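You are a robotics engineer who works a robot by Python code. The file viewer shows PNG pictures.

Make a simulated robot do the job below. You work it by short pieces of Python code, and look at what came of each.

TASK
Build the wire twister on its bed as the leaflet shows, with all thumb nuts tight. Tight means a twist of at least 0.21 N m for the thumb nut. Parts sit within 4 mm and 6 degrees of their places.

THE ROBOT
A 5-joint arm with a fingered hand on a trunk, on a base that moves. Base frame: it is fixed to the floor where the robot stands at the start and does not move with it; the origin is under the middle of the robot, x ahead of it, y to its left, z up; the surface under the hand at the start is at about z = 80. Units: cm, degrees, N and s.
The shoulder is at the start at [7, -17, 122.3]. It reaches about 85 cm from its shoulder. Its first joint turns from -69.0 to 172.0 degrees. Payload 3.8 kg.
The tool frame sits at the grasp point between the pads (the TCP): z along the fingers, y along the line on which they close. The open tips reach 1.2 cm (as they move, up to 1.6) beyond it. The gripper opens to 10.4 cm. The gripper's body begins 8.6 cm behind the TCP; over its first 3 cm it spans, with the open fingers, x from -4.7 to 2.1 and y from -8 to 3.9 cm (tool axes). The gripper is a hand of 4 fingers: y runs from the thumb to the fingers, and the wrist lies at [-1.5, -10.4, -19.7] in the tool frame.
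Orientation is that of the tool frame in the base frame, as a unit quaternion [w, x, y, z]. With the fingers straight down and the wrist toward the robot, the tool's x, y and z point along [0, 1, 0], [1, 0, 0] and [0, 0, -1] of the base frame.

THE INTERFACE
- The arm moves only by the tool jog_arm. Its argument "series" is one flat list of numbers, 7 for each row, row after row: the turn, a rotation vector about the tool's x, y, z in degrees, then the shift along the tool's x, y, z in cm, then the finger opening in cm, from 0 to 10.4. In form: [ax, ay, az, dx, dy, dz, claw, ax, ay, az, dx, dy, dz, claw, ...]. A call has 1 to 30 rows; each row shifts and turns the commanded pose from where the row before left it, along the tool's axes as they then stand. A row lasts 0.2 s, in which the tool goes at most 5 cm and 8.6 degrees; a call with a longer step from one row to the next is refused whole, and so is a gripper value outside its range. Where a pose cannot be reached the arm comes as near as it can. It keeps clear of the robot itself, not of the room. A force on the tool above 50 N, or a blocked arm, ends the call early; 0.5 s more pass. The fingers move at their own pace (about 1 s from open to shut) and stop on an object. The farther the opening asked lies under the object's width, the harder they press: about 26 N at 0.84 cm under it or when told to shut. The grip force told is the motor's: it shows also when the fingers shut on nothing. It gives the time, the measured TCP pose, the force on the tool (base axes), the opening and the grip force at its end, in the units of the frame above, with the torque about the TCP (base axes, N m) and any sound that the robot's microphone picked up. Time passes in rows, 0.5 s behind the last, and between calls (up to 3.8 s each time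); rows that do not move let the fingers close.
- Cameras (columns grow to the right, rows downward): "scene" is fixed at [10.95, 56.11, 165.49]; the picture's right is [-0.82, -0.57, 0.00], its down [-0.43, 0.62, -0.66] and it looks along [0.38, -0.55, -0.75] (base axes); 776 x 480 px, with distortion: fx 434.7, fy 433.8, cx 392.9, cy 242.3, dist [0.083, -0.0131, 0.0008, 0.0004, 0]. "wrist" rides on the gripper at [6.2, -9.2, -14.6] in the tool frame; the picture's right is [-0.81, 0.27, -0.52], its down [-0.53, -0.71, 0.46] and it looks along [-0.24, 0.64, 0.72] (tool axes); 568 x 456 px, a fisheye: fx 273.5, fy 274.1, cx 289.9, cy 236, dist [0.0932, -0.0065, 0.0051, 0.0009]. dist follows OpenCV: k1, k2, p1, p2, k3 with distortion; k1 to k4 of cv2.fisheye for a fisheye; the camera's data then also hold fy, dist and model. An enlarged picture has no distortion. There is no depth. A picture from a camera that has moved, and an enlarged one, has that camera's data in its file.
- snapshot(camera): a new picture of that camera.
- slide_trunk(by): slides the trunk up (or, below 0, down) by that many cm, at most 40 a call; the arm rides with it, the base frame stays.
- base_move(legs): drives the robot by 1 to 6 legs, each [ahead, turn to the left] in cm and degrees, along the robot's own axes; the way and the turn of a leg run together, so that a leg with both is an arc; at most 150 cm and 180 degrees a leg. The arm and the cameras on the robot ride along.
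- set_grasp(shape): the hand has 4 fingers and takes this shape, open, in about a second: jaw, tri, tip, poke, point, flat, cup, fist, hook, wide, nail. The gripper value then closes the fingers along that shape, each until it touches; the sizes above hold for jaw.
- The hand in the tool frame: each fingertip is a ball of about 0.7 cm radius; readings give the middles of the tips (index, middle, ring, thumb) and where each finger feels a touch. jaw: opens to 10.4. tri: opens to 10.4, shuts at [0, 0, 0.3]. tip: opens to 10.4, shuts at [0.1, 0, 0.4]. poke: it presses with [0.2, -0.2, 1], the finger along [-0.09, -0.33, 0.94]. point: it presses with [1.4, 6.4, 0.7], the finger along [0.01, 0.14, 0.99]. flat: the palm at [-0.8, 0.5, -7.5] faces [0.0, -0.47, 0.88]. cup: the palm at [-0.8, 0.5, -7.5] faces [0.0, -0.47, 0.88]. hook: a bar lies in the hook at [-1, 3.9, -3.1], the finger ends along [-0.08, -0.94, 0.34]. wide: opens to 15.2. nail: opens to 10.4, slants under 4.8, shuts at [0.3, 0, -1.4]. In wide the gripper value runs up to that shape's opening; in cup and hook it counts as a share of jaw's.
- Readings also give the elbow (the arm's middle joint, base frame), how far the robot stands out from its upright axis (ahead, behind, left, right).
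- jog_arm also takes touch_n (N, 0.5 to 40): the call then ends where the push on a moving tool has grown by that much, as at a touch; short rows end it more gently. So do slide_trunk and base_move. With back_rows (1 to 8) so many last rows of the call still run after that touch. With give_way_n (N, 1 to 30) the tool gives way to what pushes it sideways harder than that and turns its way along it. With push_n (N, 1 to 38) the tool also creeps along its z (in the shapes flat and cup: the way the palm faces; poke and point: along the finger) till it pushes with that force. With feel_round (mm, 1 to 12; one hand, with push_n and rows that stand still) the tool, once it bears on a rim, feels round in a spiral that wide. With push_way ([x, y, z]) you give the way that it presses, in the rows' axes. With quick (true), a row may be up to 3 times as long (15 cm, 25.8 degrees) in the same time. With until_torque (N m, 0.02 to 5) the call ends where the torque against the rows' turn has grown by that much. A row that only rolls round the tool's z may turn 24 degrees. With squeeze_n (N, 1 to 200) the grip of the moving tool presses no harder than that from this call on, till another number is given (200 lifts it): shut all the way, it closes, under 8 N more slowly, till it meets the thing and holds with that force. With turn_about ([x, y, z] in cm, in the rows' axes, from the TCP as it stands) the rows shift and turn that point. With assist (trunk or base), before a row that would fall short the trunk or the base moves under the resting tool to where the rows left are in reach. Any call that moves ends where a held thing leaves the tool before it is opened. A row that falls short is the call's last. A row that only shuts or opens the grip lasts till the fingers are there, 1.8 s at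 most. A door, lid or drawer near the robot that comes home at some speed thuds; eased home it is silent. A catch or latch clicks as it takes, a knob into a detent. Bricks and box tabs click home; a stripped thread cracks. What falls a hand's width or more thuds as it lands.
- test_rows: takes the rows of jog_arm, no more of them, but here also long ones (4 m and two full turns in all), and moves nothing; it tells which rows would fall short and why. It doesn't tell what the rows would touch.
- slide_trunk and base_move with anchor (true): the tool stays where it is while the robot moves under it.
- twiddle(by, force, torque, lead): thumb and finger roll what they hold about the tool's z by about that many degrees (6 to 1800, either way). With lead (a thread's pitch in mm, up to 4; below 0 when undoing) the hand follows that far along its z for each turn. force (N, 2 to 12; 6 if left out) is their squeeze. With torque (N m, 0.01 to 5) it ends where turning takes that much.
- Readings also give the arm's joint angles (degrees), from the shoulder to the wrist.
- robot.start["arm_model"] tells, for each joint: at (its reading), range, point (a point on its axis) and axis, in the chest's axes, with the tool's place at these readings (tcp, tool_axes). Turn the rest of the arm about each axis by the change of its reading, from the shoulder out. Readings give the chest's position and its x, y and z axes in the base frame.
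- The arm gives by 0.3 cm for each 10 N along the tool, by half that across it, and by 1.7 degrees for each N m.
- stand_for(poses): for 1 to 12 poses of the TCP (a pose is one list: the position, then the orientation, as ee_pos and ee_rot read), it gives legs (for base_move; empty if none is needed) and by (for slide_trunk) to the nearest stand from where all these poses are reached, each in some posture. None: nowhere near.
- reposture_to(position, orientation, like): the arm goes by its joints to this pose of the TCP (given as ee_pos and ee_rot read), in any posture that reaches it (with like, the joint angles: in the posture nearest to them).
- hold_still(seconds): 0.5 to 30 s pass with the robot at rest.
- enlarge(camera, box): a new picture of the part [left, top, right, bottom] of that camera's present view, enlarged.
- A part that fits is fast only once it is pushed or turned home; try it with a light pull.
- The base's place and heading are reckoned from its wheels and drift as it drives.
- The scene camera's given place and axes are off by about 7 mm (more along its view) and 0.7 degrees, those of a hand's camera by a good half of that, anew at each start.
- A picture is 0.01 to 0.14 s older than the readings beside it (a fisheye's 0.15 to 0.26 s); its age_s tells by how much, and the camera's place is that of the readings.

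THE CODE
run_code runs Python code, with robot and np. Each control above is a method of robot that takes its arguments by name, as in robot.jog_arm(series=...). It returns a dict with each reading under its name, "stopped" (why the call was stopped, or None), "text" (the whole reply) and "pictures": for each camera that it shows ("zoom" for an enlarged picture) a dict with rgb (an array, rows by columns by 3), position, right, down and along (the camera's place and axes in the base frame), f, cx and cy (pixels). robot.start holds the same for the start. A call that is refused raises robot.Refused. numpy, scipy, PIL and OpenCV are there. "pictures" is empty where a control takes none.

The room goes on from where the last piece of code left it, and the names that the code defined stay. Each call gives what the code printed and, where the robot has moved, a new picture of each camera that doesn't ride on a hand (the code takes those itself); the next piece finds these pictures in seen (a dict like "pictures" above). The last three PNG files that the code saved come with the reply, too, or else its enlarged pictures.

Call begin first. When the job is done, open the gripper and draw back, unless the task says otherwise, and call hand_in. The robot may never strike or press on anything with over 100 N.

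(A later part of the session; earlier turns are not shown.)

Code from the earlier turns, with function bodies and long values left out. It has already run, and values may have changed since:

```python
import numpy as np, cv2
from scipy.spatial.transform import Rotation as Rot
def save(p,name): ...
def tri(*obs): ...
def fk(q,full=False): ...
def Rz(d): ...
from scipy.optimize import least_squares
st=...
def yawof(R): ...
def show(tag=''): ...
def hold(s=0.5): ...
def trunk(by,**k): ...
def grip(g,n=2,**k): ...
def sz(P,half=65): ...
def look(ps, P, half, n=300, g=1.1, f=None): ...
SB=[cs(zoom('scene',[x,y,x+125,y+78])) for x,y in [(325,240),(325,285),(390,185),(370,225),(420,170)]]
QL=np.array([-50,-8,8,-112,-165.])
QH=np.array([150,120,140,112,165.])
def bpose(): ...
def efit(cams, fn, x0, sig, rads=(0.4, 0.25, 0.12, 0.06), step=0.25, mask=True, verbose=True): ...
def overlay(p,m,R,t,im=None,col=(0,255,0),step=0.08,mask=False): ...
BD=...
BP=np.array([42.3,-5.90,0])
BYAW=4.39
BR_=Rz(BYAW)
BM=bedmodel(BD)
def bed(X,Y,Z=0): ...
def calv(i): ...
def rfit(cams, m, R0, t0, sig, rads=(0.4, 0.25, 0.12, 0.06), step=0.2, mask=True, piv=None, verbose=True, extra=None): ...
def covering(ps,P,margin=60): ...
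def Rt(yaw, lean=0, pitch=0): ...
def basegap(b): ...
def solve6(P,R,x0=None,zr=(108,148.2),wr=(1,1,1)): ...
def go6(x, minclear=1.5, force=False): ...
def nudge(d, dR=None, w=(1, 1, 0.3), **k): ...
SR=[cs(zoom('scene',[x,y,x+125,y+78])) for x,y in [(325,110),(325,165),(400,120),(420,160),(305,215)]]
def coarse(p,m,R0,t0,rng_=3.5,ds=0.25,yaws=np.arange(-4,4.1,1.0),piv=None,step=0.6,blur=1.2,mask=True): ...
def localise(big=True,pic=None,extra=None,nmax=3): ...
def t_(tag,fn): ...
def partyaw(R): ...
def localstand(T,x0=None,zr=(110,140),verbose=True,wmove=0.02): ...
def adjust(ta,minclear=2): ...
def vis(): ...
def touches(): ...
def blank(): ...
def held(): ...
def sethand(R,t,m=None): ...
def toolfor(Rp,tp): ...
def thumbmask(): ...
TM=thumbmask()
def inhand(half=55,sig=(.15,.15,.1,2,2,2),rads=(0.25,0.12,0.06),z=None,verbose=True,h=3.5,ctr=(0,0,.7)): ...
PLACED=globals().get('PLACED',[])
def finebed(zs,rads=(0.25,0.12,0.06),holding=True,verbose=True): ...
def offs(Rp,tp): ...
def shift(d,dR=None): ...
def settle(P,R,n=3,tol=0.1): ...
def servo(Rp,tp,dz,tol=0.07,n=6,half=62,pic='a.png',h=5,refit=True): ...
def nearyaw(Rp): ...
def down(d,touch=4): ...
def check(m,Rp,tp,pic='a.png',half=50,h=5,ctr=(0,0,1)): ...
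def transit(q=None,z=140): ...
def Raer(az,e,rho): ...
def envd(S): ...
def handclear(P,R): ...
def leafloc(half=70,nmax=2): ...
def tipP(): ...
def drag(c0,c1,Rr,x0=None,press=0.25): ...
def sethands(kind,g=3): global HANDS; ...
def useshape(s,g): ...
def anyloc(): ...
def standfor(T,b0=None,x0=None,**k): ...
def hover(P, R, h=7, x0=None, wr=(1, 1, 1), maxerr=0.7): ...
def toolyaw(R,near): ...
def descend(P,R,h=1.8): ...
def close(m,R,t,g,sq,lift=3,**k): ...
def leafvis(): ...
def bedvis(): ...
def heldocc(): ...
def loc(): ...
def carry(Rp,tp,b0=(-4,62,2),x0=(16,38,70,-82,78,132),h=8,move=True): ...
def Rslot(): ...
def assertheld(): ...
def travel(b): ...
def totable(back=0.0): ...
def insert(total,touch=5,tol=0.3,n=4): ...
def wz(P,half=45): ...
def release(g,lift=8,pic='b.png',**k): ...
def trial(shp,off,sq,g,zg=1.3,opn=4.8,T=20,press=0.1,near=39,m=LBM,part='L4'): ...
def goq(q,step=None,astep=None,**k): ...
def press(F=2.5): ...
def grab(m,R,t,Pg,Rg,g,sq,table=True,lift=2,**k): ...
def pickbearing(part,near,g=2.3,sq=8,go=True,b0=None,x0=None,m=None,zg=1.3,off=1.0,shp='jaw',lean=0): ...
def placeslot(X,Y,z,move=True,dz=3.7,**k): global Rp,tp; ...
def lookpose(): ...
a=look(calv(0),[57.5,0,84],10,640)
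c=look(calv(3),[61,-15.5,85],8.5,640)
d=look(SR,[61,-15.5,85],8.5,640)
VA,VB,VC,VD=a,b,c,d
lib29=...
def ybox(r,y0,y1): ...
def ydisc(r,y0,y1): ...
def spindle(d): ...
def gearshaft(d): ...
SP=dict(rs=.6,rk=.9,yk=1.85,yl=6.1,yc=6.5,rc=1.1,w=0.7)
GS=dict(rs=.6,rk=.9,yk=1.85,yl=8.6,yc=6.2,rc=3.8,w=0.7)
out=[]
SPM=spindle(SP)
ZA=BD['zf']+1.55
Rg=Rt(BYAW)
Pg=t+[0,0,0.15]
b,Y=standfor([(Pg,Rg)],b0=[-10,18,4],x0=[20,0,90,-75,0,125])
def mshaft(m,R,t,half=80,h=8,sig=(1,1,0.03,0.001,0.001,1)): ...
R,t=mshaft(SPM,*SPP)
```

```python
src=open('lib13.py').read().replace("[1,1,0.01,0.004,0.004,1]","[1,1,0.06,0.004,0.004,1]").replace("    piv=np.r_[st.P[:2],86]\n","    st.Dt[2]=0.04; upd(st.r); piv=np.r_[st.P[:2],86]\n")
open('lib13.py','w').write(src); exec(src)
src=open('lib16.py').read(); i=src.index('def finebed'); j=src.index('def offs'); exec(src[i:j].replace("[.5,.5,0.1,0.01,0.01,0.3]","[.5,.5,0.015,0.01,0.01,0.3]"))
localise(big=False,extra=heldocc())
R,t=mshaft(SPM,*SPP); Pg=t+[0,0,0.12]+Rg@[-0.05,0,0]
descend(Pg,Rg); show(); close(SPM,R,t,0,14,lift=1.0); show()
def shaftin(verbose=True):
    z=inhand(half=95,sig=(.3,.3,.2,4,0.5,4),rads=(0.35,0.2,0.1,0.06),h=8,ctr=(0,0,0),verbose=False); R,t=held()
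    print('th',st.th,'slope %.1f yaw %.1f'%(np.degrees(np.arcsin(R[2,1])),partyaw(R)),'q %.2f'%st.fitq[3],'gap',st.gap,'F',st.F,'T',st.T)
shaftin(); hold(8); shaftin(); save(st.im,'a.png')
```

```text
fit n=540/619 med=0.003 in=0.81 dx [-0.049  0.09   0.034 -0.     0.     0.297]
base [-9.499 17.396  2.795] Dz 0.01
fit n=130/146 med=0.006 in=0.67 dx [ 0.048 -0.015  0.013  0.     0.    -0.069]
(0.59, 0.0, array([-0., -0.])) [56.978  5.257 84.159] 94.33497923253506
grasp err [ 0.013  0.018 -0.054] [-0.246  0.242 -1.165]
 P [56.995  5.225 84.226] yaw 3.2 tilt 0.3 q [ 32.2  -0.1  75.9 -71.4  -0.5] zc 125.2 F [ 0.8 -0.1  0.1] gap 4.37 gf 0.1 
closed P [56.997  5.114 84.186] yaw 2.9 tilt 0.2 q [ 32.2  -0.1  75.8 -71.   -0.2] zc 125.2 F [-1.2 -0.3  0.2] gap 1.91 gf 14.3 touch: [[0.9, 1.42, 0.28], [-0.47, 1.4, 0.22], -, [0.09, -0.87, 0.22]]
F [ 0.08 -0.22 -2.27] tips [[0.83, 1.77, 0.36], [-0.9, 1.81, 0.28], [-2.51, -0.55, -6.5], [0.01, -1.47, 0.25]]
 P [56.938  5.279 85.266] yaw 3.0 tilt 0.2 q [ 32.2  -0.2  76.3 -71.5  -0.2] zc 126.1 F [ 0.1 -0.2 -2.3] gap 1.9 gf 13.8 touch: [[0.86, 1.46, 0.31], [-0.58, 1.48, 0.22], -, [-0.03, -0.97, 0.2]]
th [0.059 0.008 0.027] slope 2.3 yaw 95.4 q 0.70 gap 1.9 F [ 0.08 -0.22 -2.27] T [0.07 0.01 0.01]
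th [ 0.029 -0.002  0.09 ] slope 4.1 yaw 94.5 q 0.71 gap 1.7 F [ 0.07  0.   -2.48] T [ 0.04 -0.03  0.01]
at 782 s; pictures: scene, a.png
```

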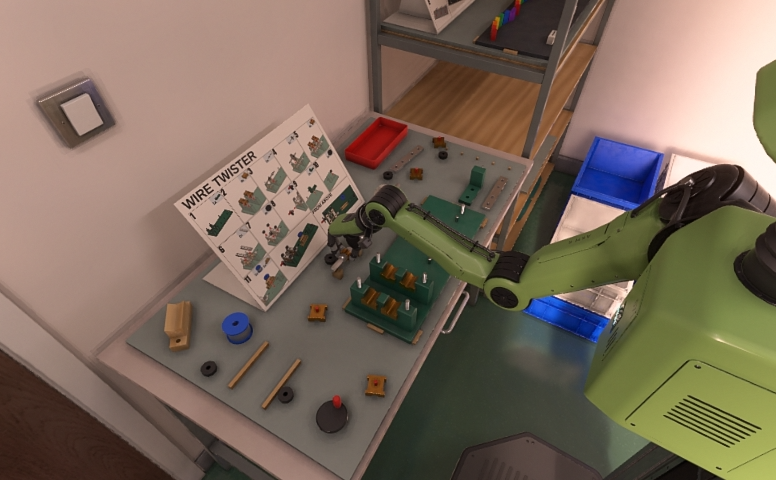

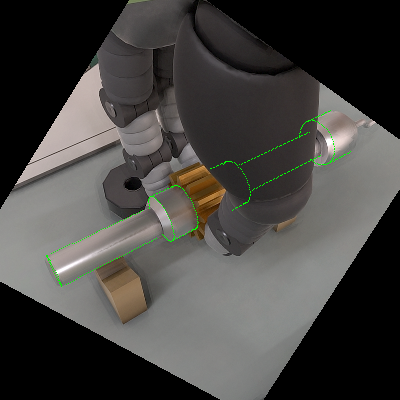

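```python
trunk(0.6)
for i in range(2): hold(8); shaftin()
show(); print(st.tips); save(st.im,'a.png')
trunk(-2.2,touch_n=2); show()
Rp=BR_; tp=bed(-2.5,15,ZA)
b,Y=standfor([(tp,Rt(BYAW,0)),],b0=bpose(),x0=[10,0,100,-75,0,128])
for ln in (0,4,8): ta,Y,e=localstand([(tp,Rt(BYAW,ln))],x0=[10,0,100,-75,0,128])
```

```text
th [ 0.15  -0.052  0.044] slope 10.0 yaw 97.0 q 0.72 gap 1.84 F [ 0.01  0.03 -2.42] T [ 0.05 -0.03 -0.02]
th [ 0.112 -0.042  0.027] slope 11.6 yaw 98.0 q 0.70 gap 1.84 F [-0.04  0.08 -2.43] T [0.07 0.03 0.01]
 P [56.906  5.251 85.856] yaw 2.9 tilt 0.2 q [ 32.2  -0.2  76.4 -71.6  -0.2] zc 126.5 F [-0.   0.1 -2.4] gap 1.84 gf 14.1 touch: [[0.83, 1.3, 0.25], [-0.83, 1.36, 0.34], -, [0.03, -0.86, 0.2]]
[[ 0.86  1.81  0.42]
 [-0.91  1.7   0.29]
 [-2.46 -0.38 -6.58]
 [-0.02 -1.39  0.38]]
 P [57.058  5.12  84.176] yaw 2.9 tilt 0.2 q [ 32.   -0.1  75.7 -70.9  -0.2] zc 125.2 F [-1.4  0.2 -0.1] gap 1.89 gf 14.1 touch: [[0.78, 1.39, 0.16], [-0.64, 1.28, 0.19], -, [0.1, -0.93, 0.26]] | stopped: the force on the tool changed by as much as was asked; the commanded pose is now the measured one
stand [-13.5  20.9   3. ] gap 15.3 [[7.0, -1.0, 107.0, -76.0, -2.0, 132.0]] err 0.00
turn 10.5 ahead -0.4 gap 13.9 [[-0.0, 7.0, 125.0, -88.0, 11.0, 127.0]] err [0.016]
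turn 15.8 ahead 1.4 gap 12.2 [[-3.0, 15.0, 135.0, -97.0, 18.0, 124.0]] err [0.021]
turn 21.4 ahead -0.8 gap 14.3 [[-1.0, 22.0, 135.0, -102.0, 24.0, 123.0]] err [0.028]
at 801 s; pictures: scene, a.png
```

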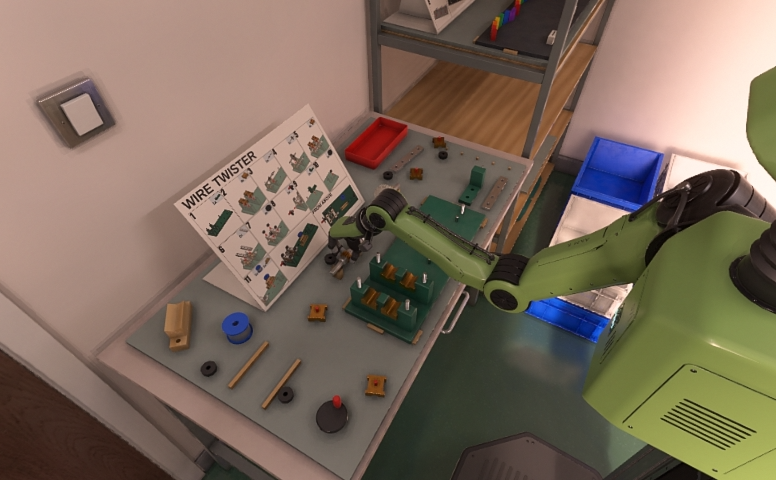

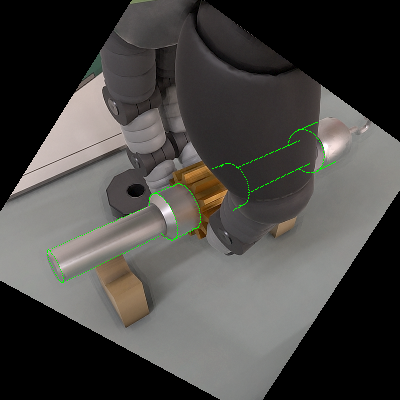

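```python
grip(4.4,3); st.m=None; trunk(8); hold()
R,t=mshaft(SPM,*SPP); Rg=Rt(BYAW,-10); Pg=t+[0,0,0.1]+Rt(BYAW)@[-0.12,0,0]
sethands('tri',2); print(handclear(tp,Rg))
b,Y=standfor([(Pg,Rg)],b0=bpose(),x0=[25,0,85,-75,10,125]); b2,Y2=standfor([(tp,Rg)],b0=bpose(),x0=[10,0,100,-75,10,125])
ta,Y,e=localstand([(Pg,Rg)],x0=[25,0,85,-75,10,125]); ta,Y,e=localstand([(tp,Rg)],x0=[10,0,100,-75,10,125]); save(st.im,'a.png')
```

```text
fit n=130/147 med=0.007 in=0.72 dx [-0.066 -0.044  0.003  0.     0.    -0.374]
(0.6, 0.0, array([-0. ,  0.1])) [56.864  5.327 84.149] 94.0292255674266
{'ped': (-1.3, 2)}
stand [-5.8  4.4  9.5] gap 13.4 [[24.0, -5.0, 84.0, -70.0, 9.0, 127.0]] err 0.00
stand [-13.5  10.1  10.5] gap 20.6 [[5.0, -5.0, 109.0, -76.0, 8.0, 131.0]] err 0.00
turn -1.3 ahead 13.9 gap 2.2 [[21.0, -5.0, 121.0, -105.0, 2.0, 114.0]] err [5.496]
turn 3.1 ahead -1.1 gap 14.6 [[14.0, -5.0, 129.0, -105.0, 5.0, 119.0]] err [3.061]
at 805 s; pictures: scene, a.png
```

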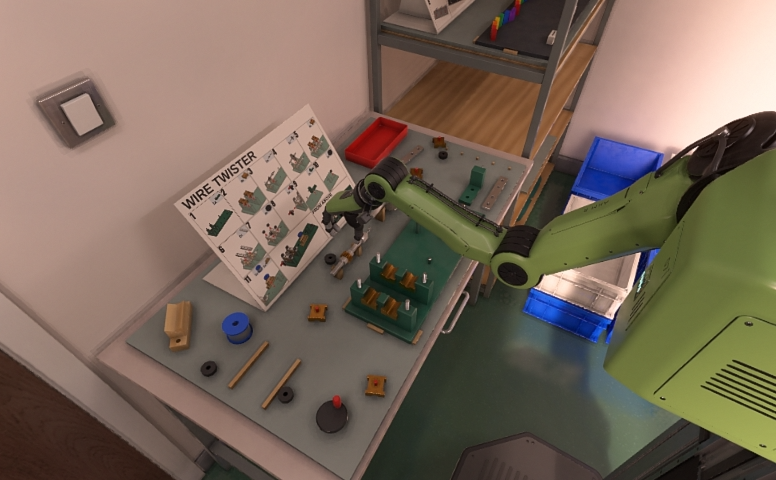

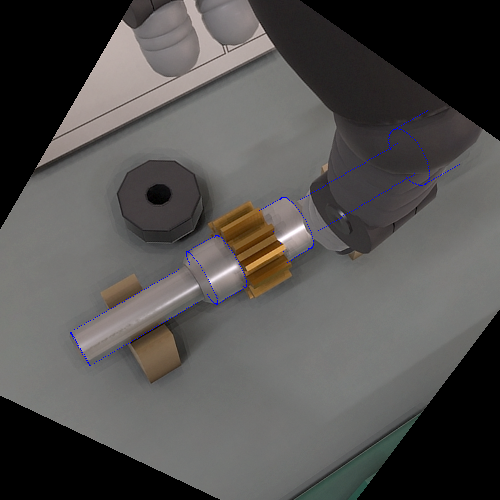

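```python
lib30=r'''
def standturn(T,b0,x0,zr=(112,138),wb=0.005):
    n=len(T); lo=np.r_[-200,-200,np.tile(np.r_[QL+[3,4,15,7,5],zr[0],-200],n)]; hi=np.r_[200,200,np.tile(np.r_[QH-5,zr[1],200],n)]
    def f(x):
        out=[np.minimum(basegap(np.r_[x[:2],0])-2,0)*2,(x[:2]-np.array(b0[:2]))*wb]
        for i,(P,R) in enumerate(T):
            y=x[2+7*i:9+7*i]; p,Rr=fk(y[:5]); Rb=Rz(y[6])
            out+=[Rb@p+[x[0],x[1],y[5]]-P,np.degrees(Rot.from_matrix(Rb@Rr@R.T).as_rotvec()),[(y[5]-128)*0.01,(y[3]+80)*0.003,(y[6]-x[8])*0.003]]
        return np.concatenate(out)
    s=least_squares(f,np.clip(np.r_[b0[:2],np.tile(np.r_[x0,b0[2]],n)],lo+.1,hi-.1),bounds=(lo,hi),max_nfev=150); Y=s.x[2:].reshape(-1,7)
    print('spot',s.x[:2],Y.round(0).tolist(),'err',np.linalg.norm(s.fun[9:].reshape(n,9)[:,:6],axis=1)); return s.x[:2],Y
'''
open('lib30.py','w').write(lib30); exec(lib30)
xy,Y=standturn([(Pg,Rg),(tp,Rg)],[-10,2,15],[15,0,95,-75,10,128])
travel(np.r_[xy,Y[0,6]]); hover(Pg,Rg,x0=Y[0,:6],h=8); hold(); localise(big=False,extra=heldocc())
R,t=mshaft(SPM,R,t); Pg=t+[0,0,0.1]+Rt(BYAW)@[-0.1,0,0]
descend(Pg,Rg); show(); close(SPM,R,t,0,26,lift=1.5); show()
shaftin()
for i in range(2): hold(7); shaftin()
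save(st.im,'a.png'); YP=Y
```

```text
spot [-10.591   2.497] [[33.0, -4.0, 73.0, -67.0, 11.0, 126.0, 11.0], [-5.0, 14.0, 127.0, -86.0, 39.0, 128.0, 34.0]] err [0.001 0.001]
legs [[0.0, 44.3], [-24.4, 0.0], [0.0, -36.2], [16.0, 0.0]] clear 16
base at [-10.363   2.581  11.166] goal [-10.591   2.497  10.913]
leaf n 1624 dx [-0.153 -0.674  0.    -0.641] med 0.54 base [-10.475   2.404  10.525]
fit n=1007/1358 med=0.010 in=0.45 dx [-0.118  0.135  0.008  0.001 -0.    -0.111]
base [-10.374   2.162  10.636] Dz 0.03
fit n=591/691 med=0.007 in=0.61 dx [ 0.096 -0.091 -0.056  0.     0.001 -0.136]
base [-10.053   2.191  10.785] Dz 0.10
fit n=102/126 med=0.004 in=0.71 dx [-0.009 -0.091 -0.002 -0.    -0.     0.244]
(0.56, 0.0, array([0.1, 0.1])) [56.956  5.336 84.147] 94.27307344063603
grasp err [ 0.053  0.001 -0.051] [0.004 0.118 0.106]
 P [57.017  5.238 84.196] yaw 4.5 tilt 10.0 q [ 31.5  -4.1  59.1 -52.7  10.6] zc 133.5 F [0.7 0.  0.1] gap 4.37 gf 0.1 
closed P [56.97   5.281 84.306] yaw 4.5 tilt 10.0 q [ 31.3  -4.2  59.4 -52.8  10.6] zc 133.5 F [0.4 0.1 0.1] gap 1.46 gf 18.2 touch: [[0.82, 1.42, 0.22], [-0.9, 1.14, 0.17], -, [-0.05, -0.85, 0.17]]
F [-0.27 -0.49 -2.7 ] tips [[0.86, 1.48, 0.41], [-1.0, 1.28, 0.38], [-2.6, -0.43, -6.47], [0.19, -0.87, 0.17]]
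 P [57.025  5.217 85.756] yaw 4.5 tilt 10.0 q [ 31.3  -4.1  60.  -53.4  10.6] zc 134.7 F [-0.3 -0.5 -2.7] gap 1.2 gf 25.7 touch: [[0.69, 1.48, 0.28], [-0.82, 1.3, 0.34], -, [0.12, -0.52, 0.01]]
th [ 0.052 -0.084  0.231] slope -2.3 yaw 93.7 q 0.22 gap 1.2 F [-0.27 -0.49 -2.7 ] T [ 0.03 -0.04 -0.02]
th [-0.097 -0.005  0.237] slope -3.5 yaw 94.0 q 0.21 gap 0.23 F [ 0.    0.05 -2.13] T [-0.01  0.02  0.01]
th [-0.375  0.065  0.385] slope -0.9 yaw 94.9 q 0.26 gap 0.03 F [-0.05  0.13 -1.57] T [ 0.02  0.02 -0.02]
at 843 s; pictures: scene, a.png
```

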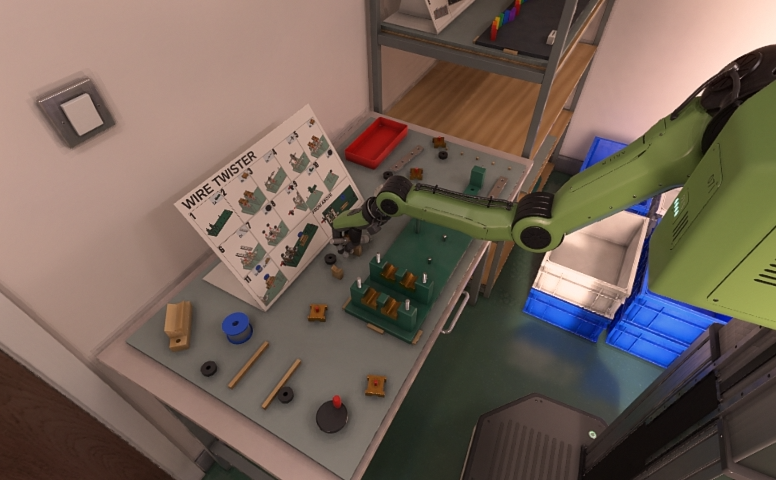

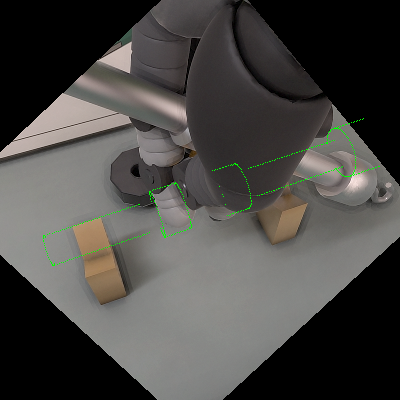

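```python
hold(); show(); print(st.tips)
zs=sz([57,3,86],45); zw=wz(st.P+[0,-1,1],120)
VA=look(zw,st.P+[0,-1,1],10,640); VB=look(zs,[57,3,86],9,640)
save(np.hstack([VA['rgb'],VB['rgb']]),'a.png')
```

```text
P [57.024  5.207 85.796] yaw 4.5 tilt 10.0 q [ 31.4  -4.1  60.  -53.4  10.6] zc 134.7 F [ 0.2  0.1 -1.9] gap 0.03 gf 26.3 touch: [[1.1, 1.67, -3.9], -, [-2.21, 1.0, -3.56], [-0.06, -0.07, -2.68]]
[[ 0.85 -0.2  -0.05]
 [-0.94 -0.24 -0.19]
 [-2.51 -0.41 -6.56]
 [ 0.25  1.   -0.44]]
at 843 s; pictures: scene, a.png
```

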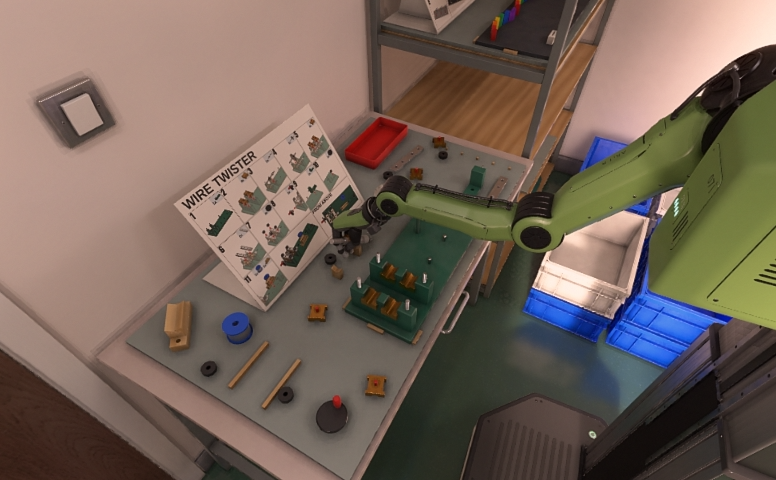

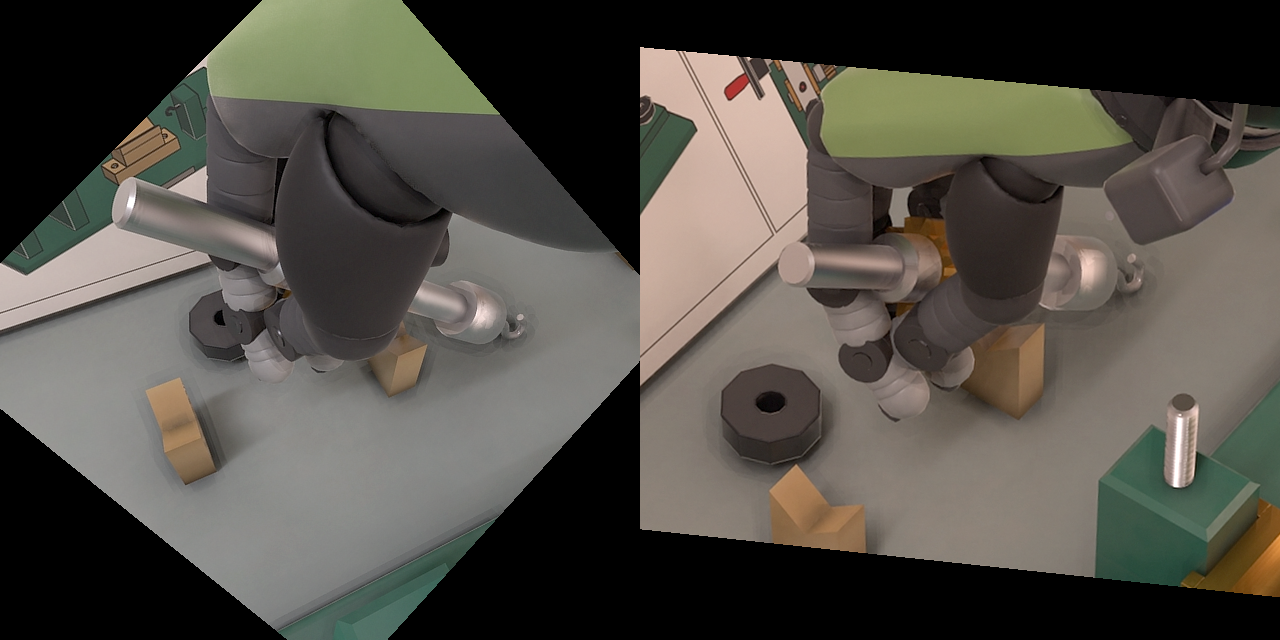

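```python
def view2(P,Pw=None,half=9,n=520):
    Pw=P if Pw is None else Pw
    global VA,VB
    VA=look(wz(Pw,120),Pw,half,n); VB=look(sz(P,45),P,half,n); return np.hstack([VA['rgb'],VB['rgb']])
print(tri((VA,(127,202)),(VB,(155,264))),tri((VA,(470,312)),(VB,(445,272))),tri((VA,(514,325)),(VB,(490,275))))
for i in range(5):
    r=trunk(-0.55,touch_n=3); show()
    if r['stopped']: break
save(view2(np.array([57,3,85.])),'a.png')
```

```text
(array([57.953,  8.472, 92.19 ]), array([0.066, 0.066])) (array([55.852, -0.819, 85.918]), array([0.249, 0.249])) (array([58.293, -6.255, 79.303]), array([0.098, 0.098]))
 P [56.966  5.101 85.196] yaw 4.5 tilt 9.8 q [ 31.5  -4.   59.3 -52.9  10.5] zc 134.4 F [-0.1  0.1 -1.5] gap 0.02 gf 25.3 touch: [[1.12, 1.71, -3.81], -, [-2.24, 1.02, -3.64], [-0.01, -0.02, -2.62]]
 P [57.143  4.656 84.986] yaw 4.7 tilt 9.4 q [ 31.5  -3.7  59.4 -53.2  10.2] zc 134.1 F [-0.6 -0.4 -0.6] gap 0.0 gf 25.9 touch: [[1.17, 1.71, -3.91], -, [-2.56, 0.93, -3.36], [-0.04, 0.0, -2.6]] | stopped: the force on the tool changed by as much as was asked; the commanded pose is now the measured one
at 845 s; pictures: scene, a.png
```

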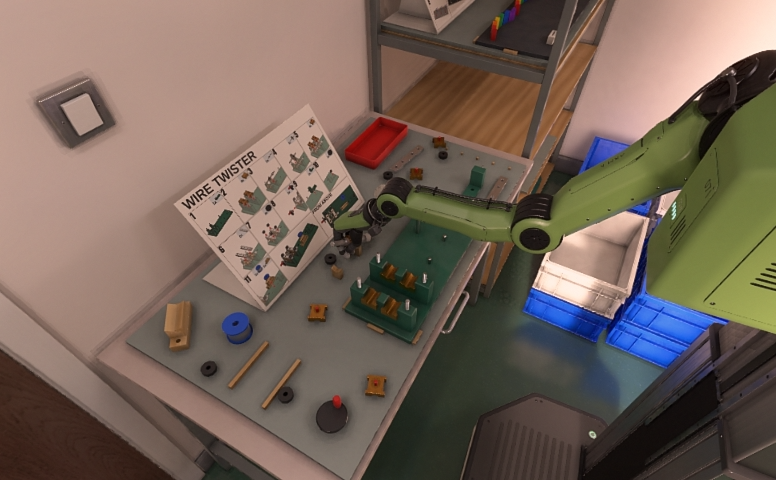

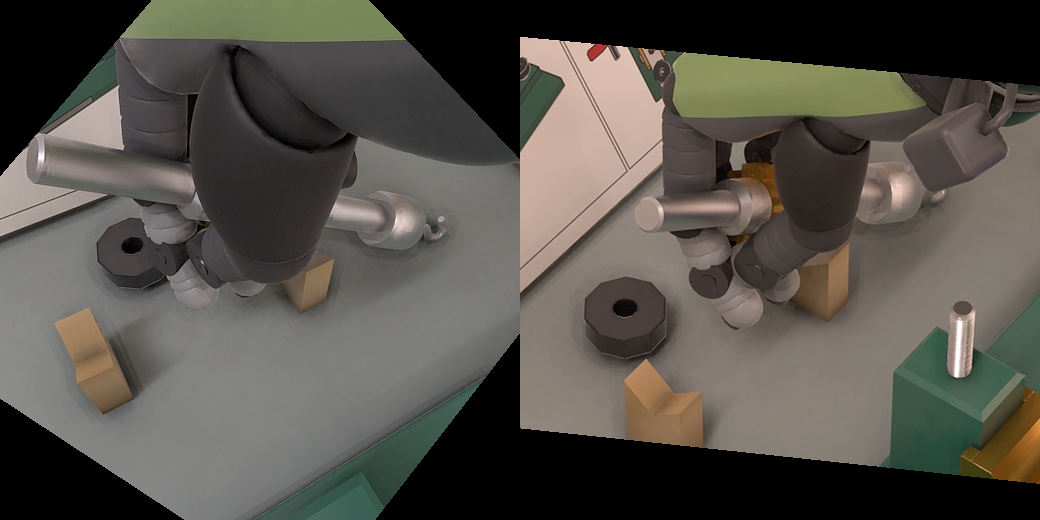

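```python
st.m=None
nudge([-0.1,0.7,0],w=(.3,.3,.1))
ims=[]
for g in (0.4,0.9,1.4,1.9):
    grip(g,3,squeeze_n=6); show()
    if g in (0.9,1.9): ims.append(view2(np.array([57,3,85.]),n=440))
save(np.vstack(ims),'a.png')
```

```text
P [57.072  5.825 84.726] yaw 5.6 tilt 9.6 q [ 32.1  -4.6  58.  -52.3   9.6] zc 134.1 F [ 0.  -0.2 -0.9] gap 0.42 gf 0.1 touch: [-, -, [-2.49, 0.75, -3.42], [-0.07, -0.22, -2.64]]
 P [56.846  5.752 84.746] yaw 5.4 tilt 9.8 q [ 31.8  -4.6  58.4 -52.5   9.6] zc 134.1 F [ 0.   0.2 -1.5] gap 0.76 gf 0.0 touch: [-, -, [-2.38, 0.83, -3.35], [-0.17, -0.17, -2.54]]
 P [56.879  5.79  84.776] yaw 5.5 tilt 9.9 q [ 31.9  -4.6  58.4 -52.4   9.6] zc 134.1 F [ 0.2  0.3 -0.8] gap 1.8 gf 6.2 touch: [[0.64, 0.79, 0.43], [-0.95, 1.07, 0.29], -, [0.0, -1.07, 0.26]]
 P [56.868  5.781 84.796] yaw 5.5 tilt 9.9 q [ 31.9  -4.6  58.4 -52.4   9.6] zc 134.1 F [ 0.3  0.2 -0.7] gap 1.95 gf 0.1 touch: [-, [-0.92, 1.11, 0.37], -, -]
at 852 s; pictures: scene, a.png
```

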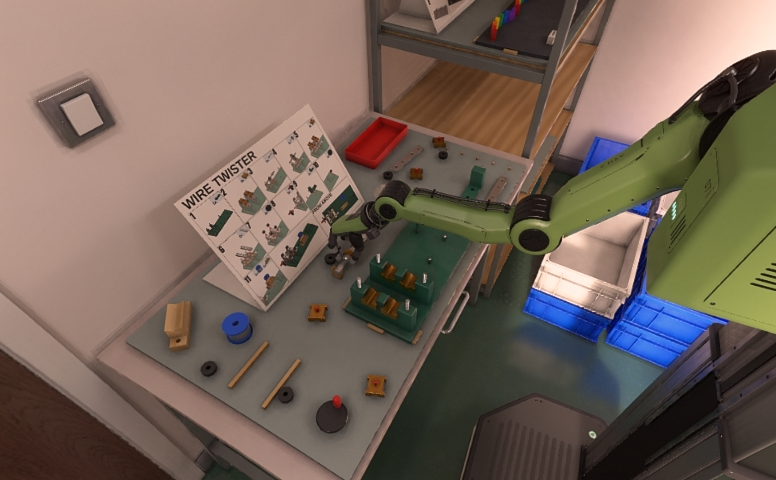

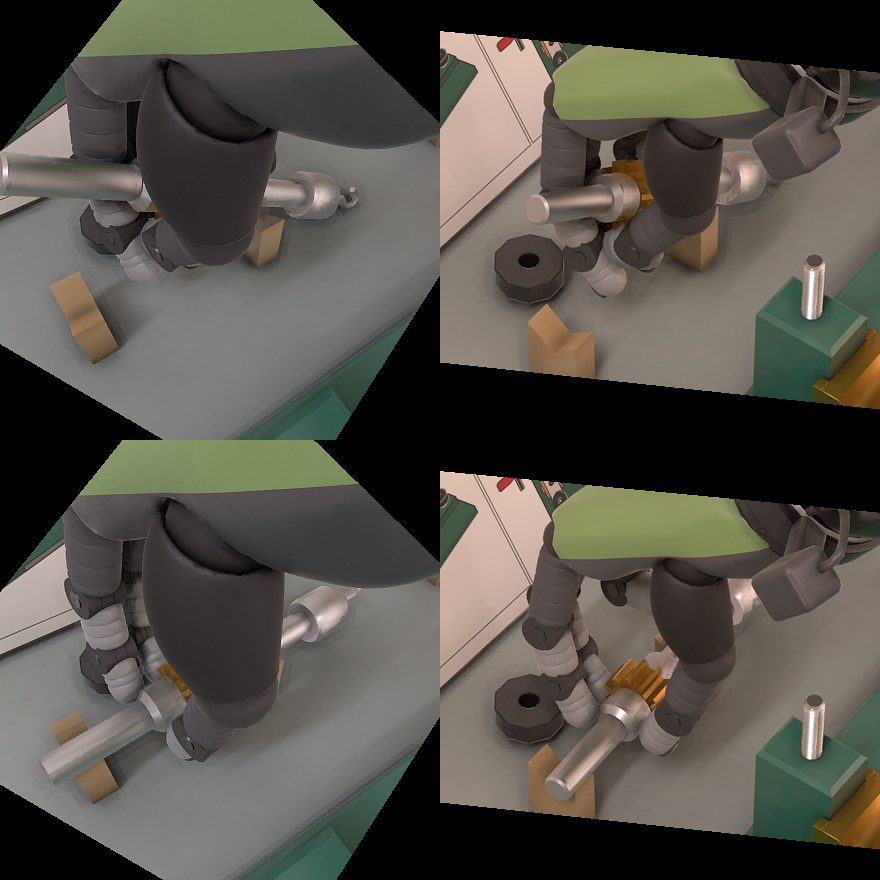

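```python
grip(4.4,3); trunk(8); hold(1)
R,t=mshaft(SPM,SPP[0],np.array([56.95,5.0,84.15])); im=st.im
Rg=Rt(BYAW,-10); Pg=t+[0,0,0.2]+Rt(BYAW)@[-0.1,0,0]
if st.fitq[3]>0.45:
    descend(Pg,Rg); settle(Pg,Rg,n=2); show(); close(SPM,R,t,0,12,lift=1.2); show()
    shaftin(); hold(6); shaftin(); print(st.tips)
save(np.hstack([im[50:450],st.im]),'a.png')
```

```text
fit n=96/119 med=0.008 in=0.62 dx [-0.049  0.019 -0.007  0.     0.    -0.174]
(0.59, 0.0, array([ 0.1, -0.3])) [57.001  4.719 84.143] 94.2297654468572
grasp err [-0.112  0.096 -0.068] [-0.157 -0.001 -0.39 ]
 P [57.051  4.633 84.366] yaw 3.9 tilt 9.7 q [ 31.3  -3.7  59.3 -52.8  10.9] zc 133.5 F [ 0.3  0.6 -0.4] gap 4.41 gf 0.1 
closed P [57.081  4.631 84.346] yaw 3.9 tilt 9.7 q [ 31.4  -3.6  59.2 -52.7  10.9] zc 133.5 F [-1.1  0.2 -0.1] gap 1.98 gf 8.3 touch: [[0.85, 1.33, 0.32], [-0.71, 1.4, 0.29], -, [0.07, -0.84, 0.04]]
F [-0.66 -0.13 -2.63] tips [[0.94, 1.72, 0.3], [-0.86, 1.92, 0.39], [-2.48, -0.41, -6.58], [-0.02, -1.43, 0.24]]
 P [57.074  4.672 85.626] yaw 4.0 tilt 9.8 q [ 31.3  -3.7  60.  -53.4  10.9] zc 134.5 F [-0.7 -0.1 -2.6] gap 2.01 gf 12.2 touch: [[0.83, 1.39, 0.33], [-0.56, 1.54, 0.32], -, [-0.01, -0.79, 0.09]]
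th [-0.09  -0.229 -0.013] slope -4.2 yaw 91.2 q 0.20 gap 2.01 F [-0.66 -0.13 -2.63] T [0.04 0.03 0.  ]
th [-0.086 -0.342 -0.173] slope -5.8 yaw 90.4 q 0.22 gap 1.95 F [-0.02 -0.03 -2.3 ] T [ 0.06 -0.01  0.01]
[[ 0.82  1.68  0.3 ]
 [-0.86  1.82  0.43]
 [-2.48 -0.41 -6.58]
 [-0.02 -1.43  0.24]]
at 871 s; pictures: scene, a.png
```

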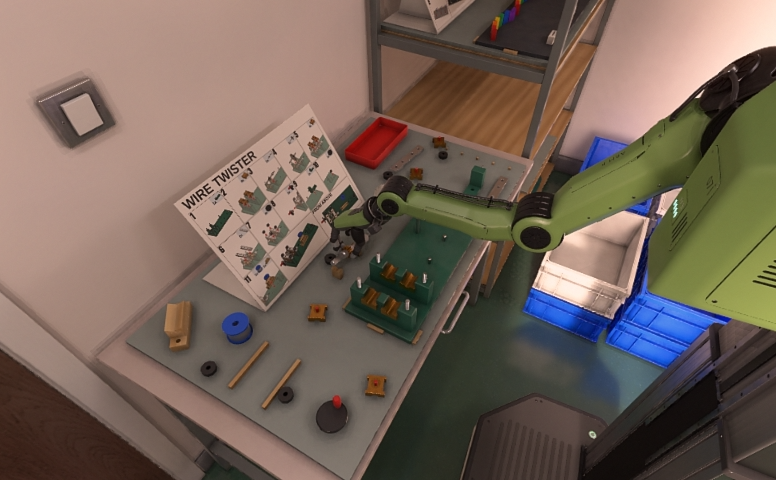

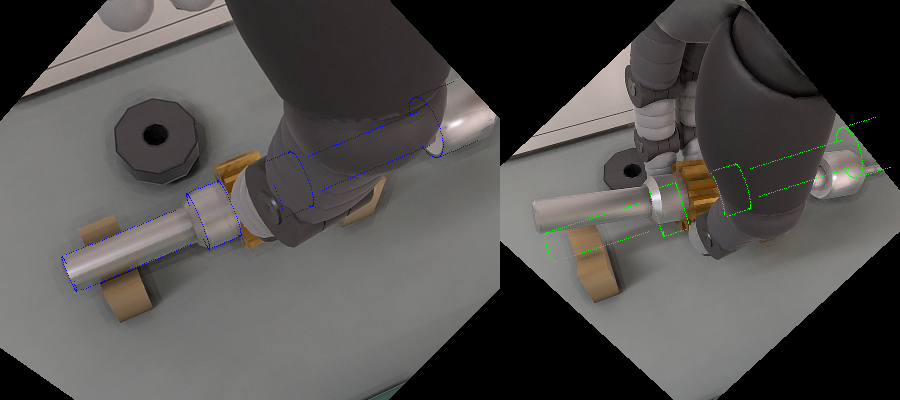

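```python
trunk(-1.5,touch_n=2.5); show(); grip(2.6,3); grip(4.0,2); st.m=None; trunk(8); useshape('tip',3.4); hold(0.5)
R,t=mshaft(SPM,SPP[0],np.array([56.95,4.8,84.15])); im=st.im; SPN=(R,t)
Rg=Rt(BYAW,0); Pg=t+[0,0,0.22]+Rt(BYAW)@[-1.62,0,0]
xy,Y=standturn([(Pg,Rg),(bed(-2.5,13.5,ZA+.2),Rg)],bpose(),[20,0,85,-70,0,128]); save(im,'a.png')
ta,Y1,e=localstand([(Pg,Rg)],x0=[25,5,85,-75,10,125]); ta,Y1,e=localstand([(bed(-2.5,13.5,ZA+.2),Rg)],x0=[0,15,120,-85,30,125])
```

```text
P [57.11   4.619 84.416] yaw 4.0 tilt 9.8 q [ 31.5  -3.6  59.7 -53.3  10.9] zc 133.1 F [-1.5 -0.9 -1.3] gap 1.94 gf 12.5 touch: [[0.82, 1.22, 0.23], [-0.67, 1.41, 0.29], -, [0.08, -0.75, 0.1]] | stopped: the force on the tool changed by as much as was asked; the commanded pose is now the measured one
fit n=111/135 med=0.009 in=0.63 dx [-0.036 -0.096  0.005  0.     0.    -0.209]
(0.57, 0.0, array([0.2, 0.1])) [57.114  4.804 84.155] 94.19435962720469
spot [-12.651   3.966] [[30.0, 10.0, 75.0, -70.0, 15.0, 127.0, 22.0], [-7.0, 25.0, 126.0, -90.0, 45.0, 129.0, 40.0]] err [0.001 0.001]
turn 12.7 ahead 3.7 gap 14.3 [[20.0, 12.0, 95.0, -80.0, 19.0, 125.0]] err [0.012]
turn 31.2 ahead -1.1 gap 18.7 [[-2.0, 25.0, 135.0, -105.0, 45.0, 123.0]] err [0.04]
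at 881 s; pictures: scene, a.png
```

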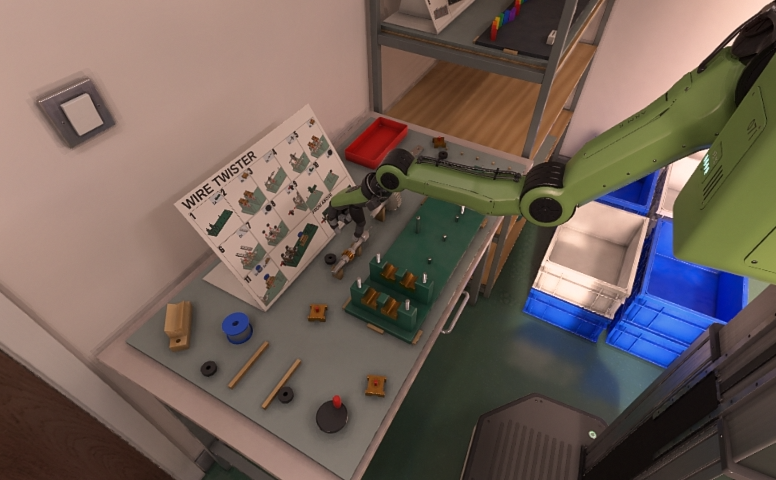

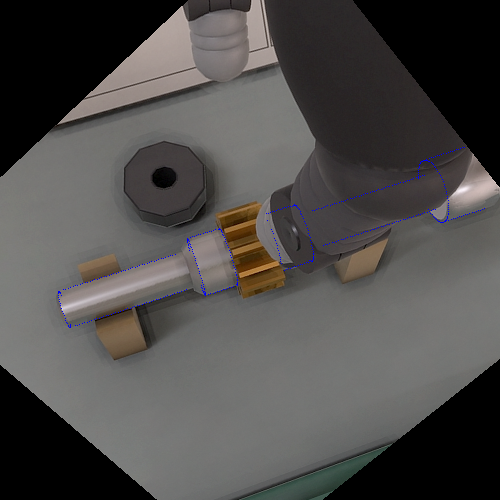

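```python
adjust([11.5,0]); hover(Pg,Rg,x0=[25,10,80,-72,16,127],h=8); hold(); localise(big=False,extra=heldocc())
R,t=mshaft(SPM,*SPN); Pg=t+[0,0,0.24]+Rt(BYAW)@[-1.65,0,0]
descend(Pg,Rg); settle(Pg,Rg,n=2); show(); grip(0,1,squeeze_n=13); grip(0,4); close(SPM,R,t,0,13,lift=1.5); show()
shaftin(); hold(6); shaftin(); print(st.tips); save(st.im,'a.png')
```

```text
fit n=552/637 med=0.004 in=0.80 dx [0.007 0.214 0.029 0.    0.    0.126]
base [-10.092   2.127  22.424] Dz 0.01
fit n=160/188 med=0.008 in=0.59 dx [-0.008  0.032  0.005  0.     0.     0.16 ]
(0.54, 0.0, array([-0.1, -0.1])) [57.006  4.736 84.16 ] 94.35416167332836
grasp err [ 0.1   -0.14   0.011] [-0.002 -0.162  0.752]
 P [57.159  3.047 84.311] yaw 5.0 tilt 0.3 q [ 37.2  10.3  96.4 -98.   13.9] zc 111.7 F [-0.3 -0.3 -0.1] gap 3.3 gf 0.0 
closed P [57.117  3.151 84.481] yaw 5.0 tilt 0.3 q [ 37.2  10.4  96.3 -98.   13.8] zc 111.7 F [-0.4 -0.1  0. ] gap 1.6 gf 12.8 touch: [[0.08, 1.36, 0.24], -, -, [0.04, -0.57, 0.26]]
F [-0.11 -0.06 -2.02] tips [[0.11, 1.64, 0.42], [-0.93, -0.27, -5.82], [-2.52, -0.49, -6.46], [-0.01, -1.19, 0.31]]
 P [56.983  3.221 86.041] yaw 5.0 tilt 0.3 q [ 37.7  10.4  96.6 -98.7  13.7] zc 112.7 F [-0.1 -0.1 -2. ] gap 1.6 gf 12.9 touch: [[0.13, 1.37, 0.24], -, -, [0.0, -0.54, 0.28]]
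th [1.569 0.132 0.179] slope 3.2 yaw 96.3 q 0.58 gap 1.6 F [-0.11 -0.06 -2.02] T [0.01 0.01 0.  ]
th [1.596 0.159 0.18 ] slope 3.9 yaw 95.6 q 0.53 gap 1.58 F [ 0.01  0.08 -2.53] T [-0.03  0.    0.01]
[[ 0.11  1.64  0.42]
 [-0.93 -0.27 -5.82]
 [-2.5  -0.46 -6.57]
 [ 0.1  -1.09  0.25]]
at 906 s; pictures: scene, a.png
```

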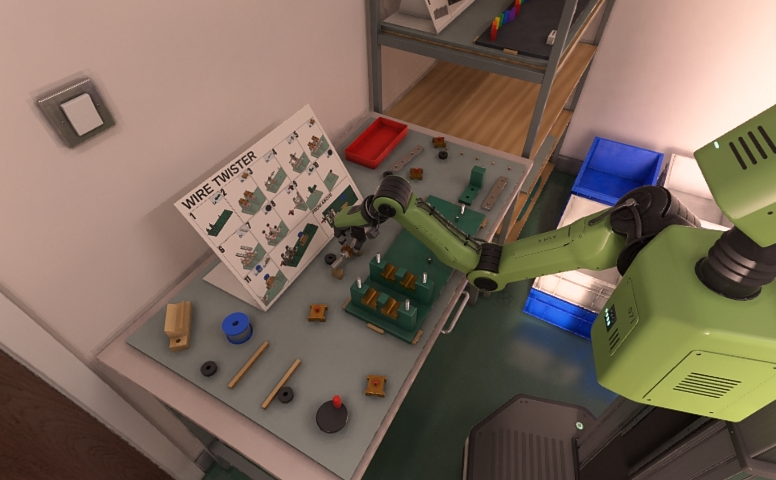

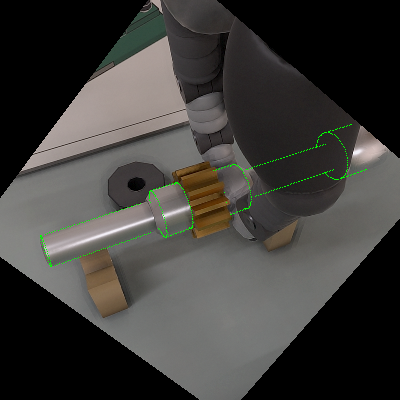

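```python
sethands('tip',1.6); trunk(13); assertheld()
tp=bed(-2.5,15.08,ZA); Rp=BR_
def shafttool(tp,lean=0):
    Rh=held()[0]; dy=partyaw(Rh)-yawof(st.R); R=Rt(BYAW+90-dy,lean); return tp-R@st.th,R
P,R=shafttool(tp); ta,Y1,e=localstand([(P,R)],x0=[-5,25,126,-92,45,128]); adjust(ta); assertheld()
x,e=solve6(P,R,x0=Y1[0]); print(x,e); go6(x+[0,0,0,0,0,10]); hold(); assertheld(); show()
localise(big=False,extra=heldocc()); shaftin(); save(st.im,'a.png')
```

```text
turn 20.8 ahead -1.2 gap 18.8 [[-3.0, 26.0, 135.0, -105.0, 47.0, 123.0]] err [0.027]
[  -4.196   26.72   134.683 -103.338   48.171  123.777] [-0.  0. -0. -0. -0. -0.]
 P [38.692  7.374 97.771] yaw 3.9 tilt 0.3 q [  -3.8   26.4  134.5 -103.6   47.8] zc 133.7 F [-0.  -0.2 -2.3] gap 1.57 gf 13.1 touch: [[0.04, 1.26, 0.31], -, -, [0.14, -0.5, 0.24]]
fit n=905/967 med=0.004 in=0.80 dx [ 0.058  0.084 -0.045 -0.     0.     0.448]
base [-11.054   1.608  43.002] Dz 0.08
th [1.598 0.263 0.239] slope 6.2 yaw 95.4 q 0.53 gap 1.57 F [-0.03 -0.24 -2.34] T [-0.04  0.02  0.01]
at 917 s; pictures: scene, a.png
```

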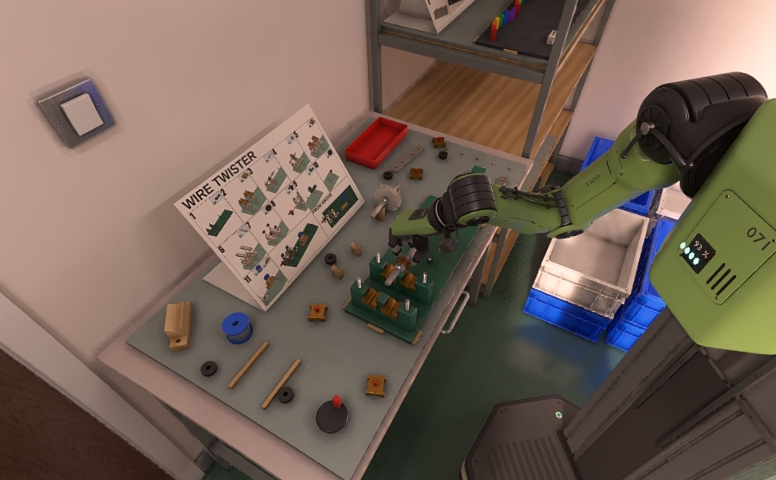

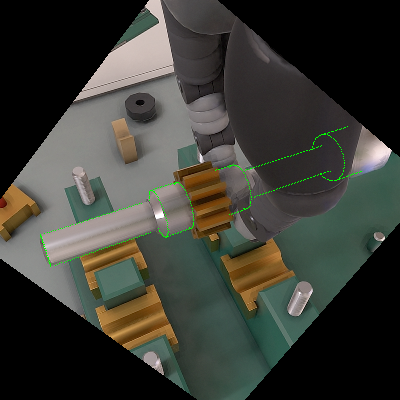

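```python
def shaft2(useS=True,h=8,half=95):
    R,t=held(); zs=[dict(wz(t,half),hm=TM)]; zs[0]=finebed(zs,verbose=False)[0]; R,t=held()
    if useS: zs.append(sz(t,45))
    R,t=rfit(zs,st.m,R,t,(.2,.2,.2,3,0.3,3),rads=(0.25,0.12,0.06),step=0.15,verbose=False,extra=[(BM['boxes'],BR_,BP)]); sethand(R,t)
    print('off',((t-tp)@BR_).round(2),'slope %.1f yaw %.1f'%(np.degrees(np.arcsin(R[2,1])),partyaw(R)-90-BYAW),'q %.2f'%st.fitq[3],'F',st.F)
    st.im=np.hstack([overlay(look(z,t,h,480),st.m,R,t,col=(0,0,255)) for z in zs]); return (t-tp)@BR_
e,_=offs(Rp,tp); shift(BR_@np.array([-e[0],-e[1],0])); trunk(3.4-e[2]); hold()
for i in range(4):
    e=shaft2()
    if np.hypot(*e[:2])<0.1: break
    shift(BR_@np.array([-e[0],-e[1],0])*0.9)
save(st.im,'a.png')
```

```text
off [ 0.   -0.06  3.44] slope 5.1 yaw -0.1 q 0.37 F [ 0.05  0.18 -2.2 ]
at 919 s; pictures: scene, a.png
```

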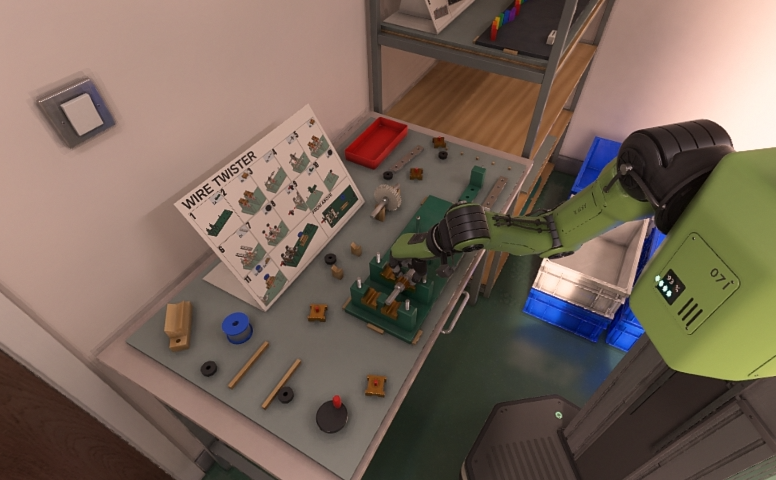

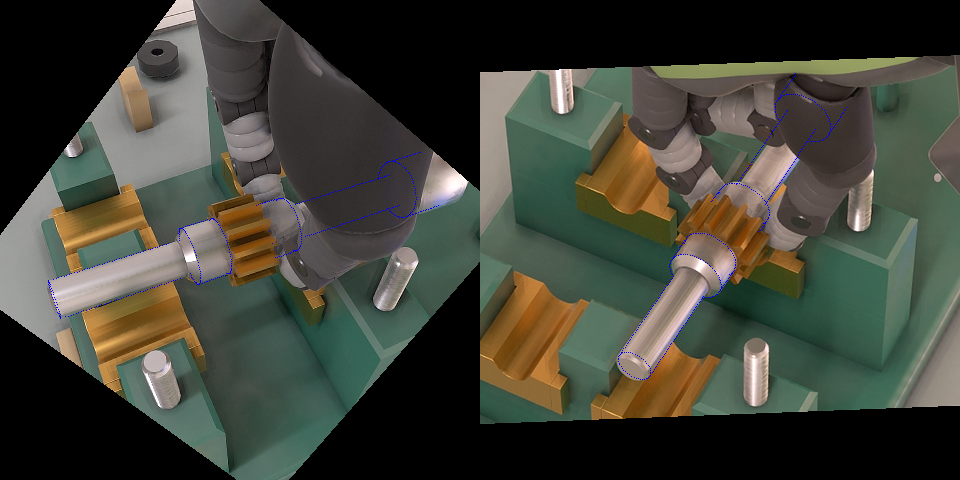

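```python
e=down(3.8,3); show(); shaft2(); save(st.im,'a.png')
```

```text
down: off [-0.04 -0.07  0.03] F [ 0.4  1.2 -2. ] T [-0.01  0.    0.02] stop
 P [38.49   7.285 87.918] yaw 3.5 tilt 0.3 q [  -3.8   26.4  134.7 -103.7   47.8] zc 123.9 F [ 0.4  1.2 -2. ] gap 1.53 gf 12.7 touch: [[0.16, 1.34, 0.32], -, -, [0.01, -0.6, 0.19]] | stopped: the force on the tool changed by as much as was asked; the commanded pose is now the measured one
off [-0.06 -0.06  0.03] slope 4.6 yaw 1.2 q 0.39 F [ 0.4  1.2 -2. ]
at 922 s; pictures: scene, a.png
```

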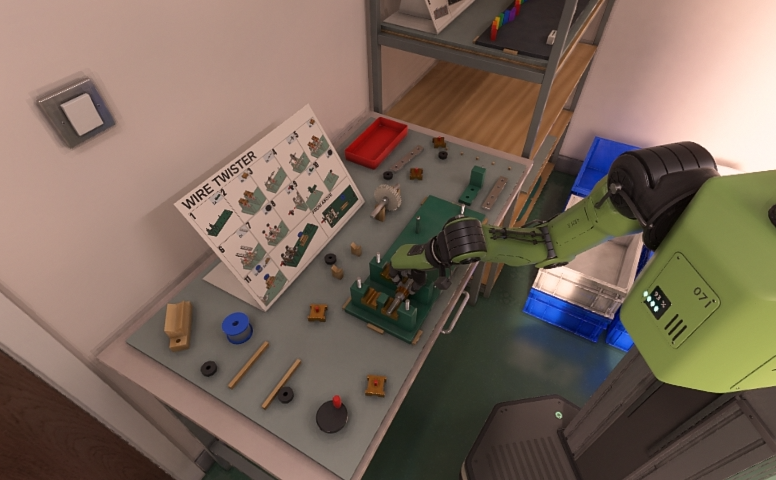

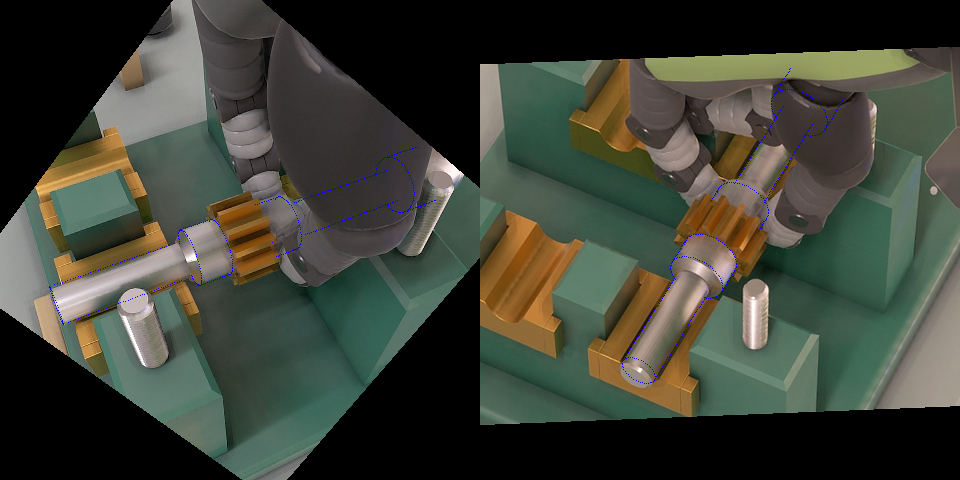

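```python
grip(2.3,2); grip(3.6,3); show(); st.m=None; r=trunk(3,touch_n=3); show(); trunk(9); hold()
def check2(m,Rp,tp,h=8,half=95,pic='a.png',sig=(.2,.3,.3,3,0.3,3),ctr=(0,0,0),useS=True):
    C=tp+Rp@ctr; PLACED.append((m,Rp,tp)); zs=finebed([wz(C,half)],holding=False,verbose=False); PLACED.pop()
    if useS: zs.append(sz(C,45))
    ex=[(BM['boxes'],BR_,BP)]+[(mm['boxes'],R,t) for mm,R,t in PLACED]
    R,t=rfit(zs,m,Rp,tp,sig,rads=(0.3,0.15,0.06),step=0.15,verbose=False,extra=ex)
    print('seat off',((t-tp)@BR_).round(2),'ang',(np.degrees(Rot.from_matrix(R@Rp.T).as_rotvec())@BR_).round(1),'q %d %.2f'%(st.fitq[0],st.fitq[3]))
    save(np.hstack([overlay(look(z,C,h,520),m,Rp,tp,col=(0,0,255)) for z in zs]),pic)
tp=bed(-2.5,15,ZA); check2(SPM,BR_,tp); PLACED.append((SPM,BR_,tp))
```

```text
P [38.554  7.254 87.96 ] yaw 3.5 tilt 0.3 q [  -3.9   26.4  134.6 -103.6   47.8] zc 123.9 F [ 0.2  0.4 -0.1] gap 3.74 gf 0.0 touch: [[-0.61, 2.24, 0.29], -, -, -]
 P [38.525  7.257 91.02 ] yaw 3.5 tilt 0.3 q [  -3.8   26.4  134.7 -103.8   47.8] zc 126.9 F [-0.1 -0.1  0.5] gap 3.8 gf 0.0 
seat off [-0.04  0.01  0.04] ang [ 0.8 -0.1  0.3] q 419 0.50
at 929 s; pictures: scene, a.png
```

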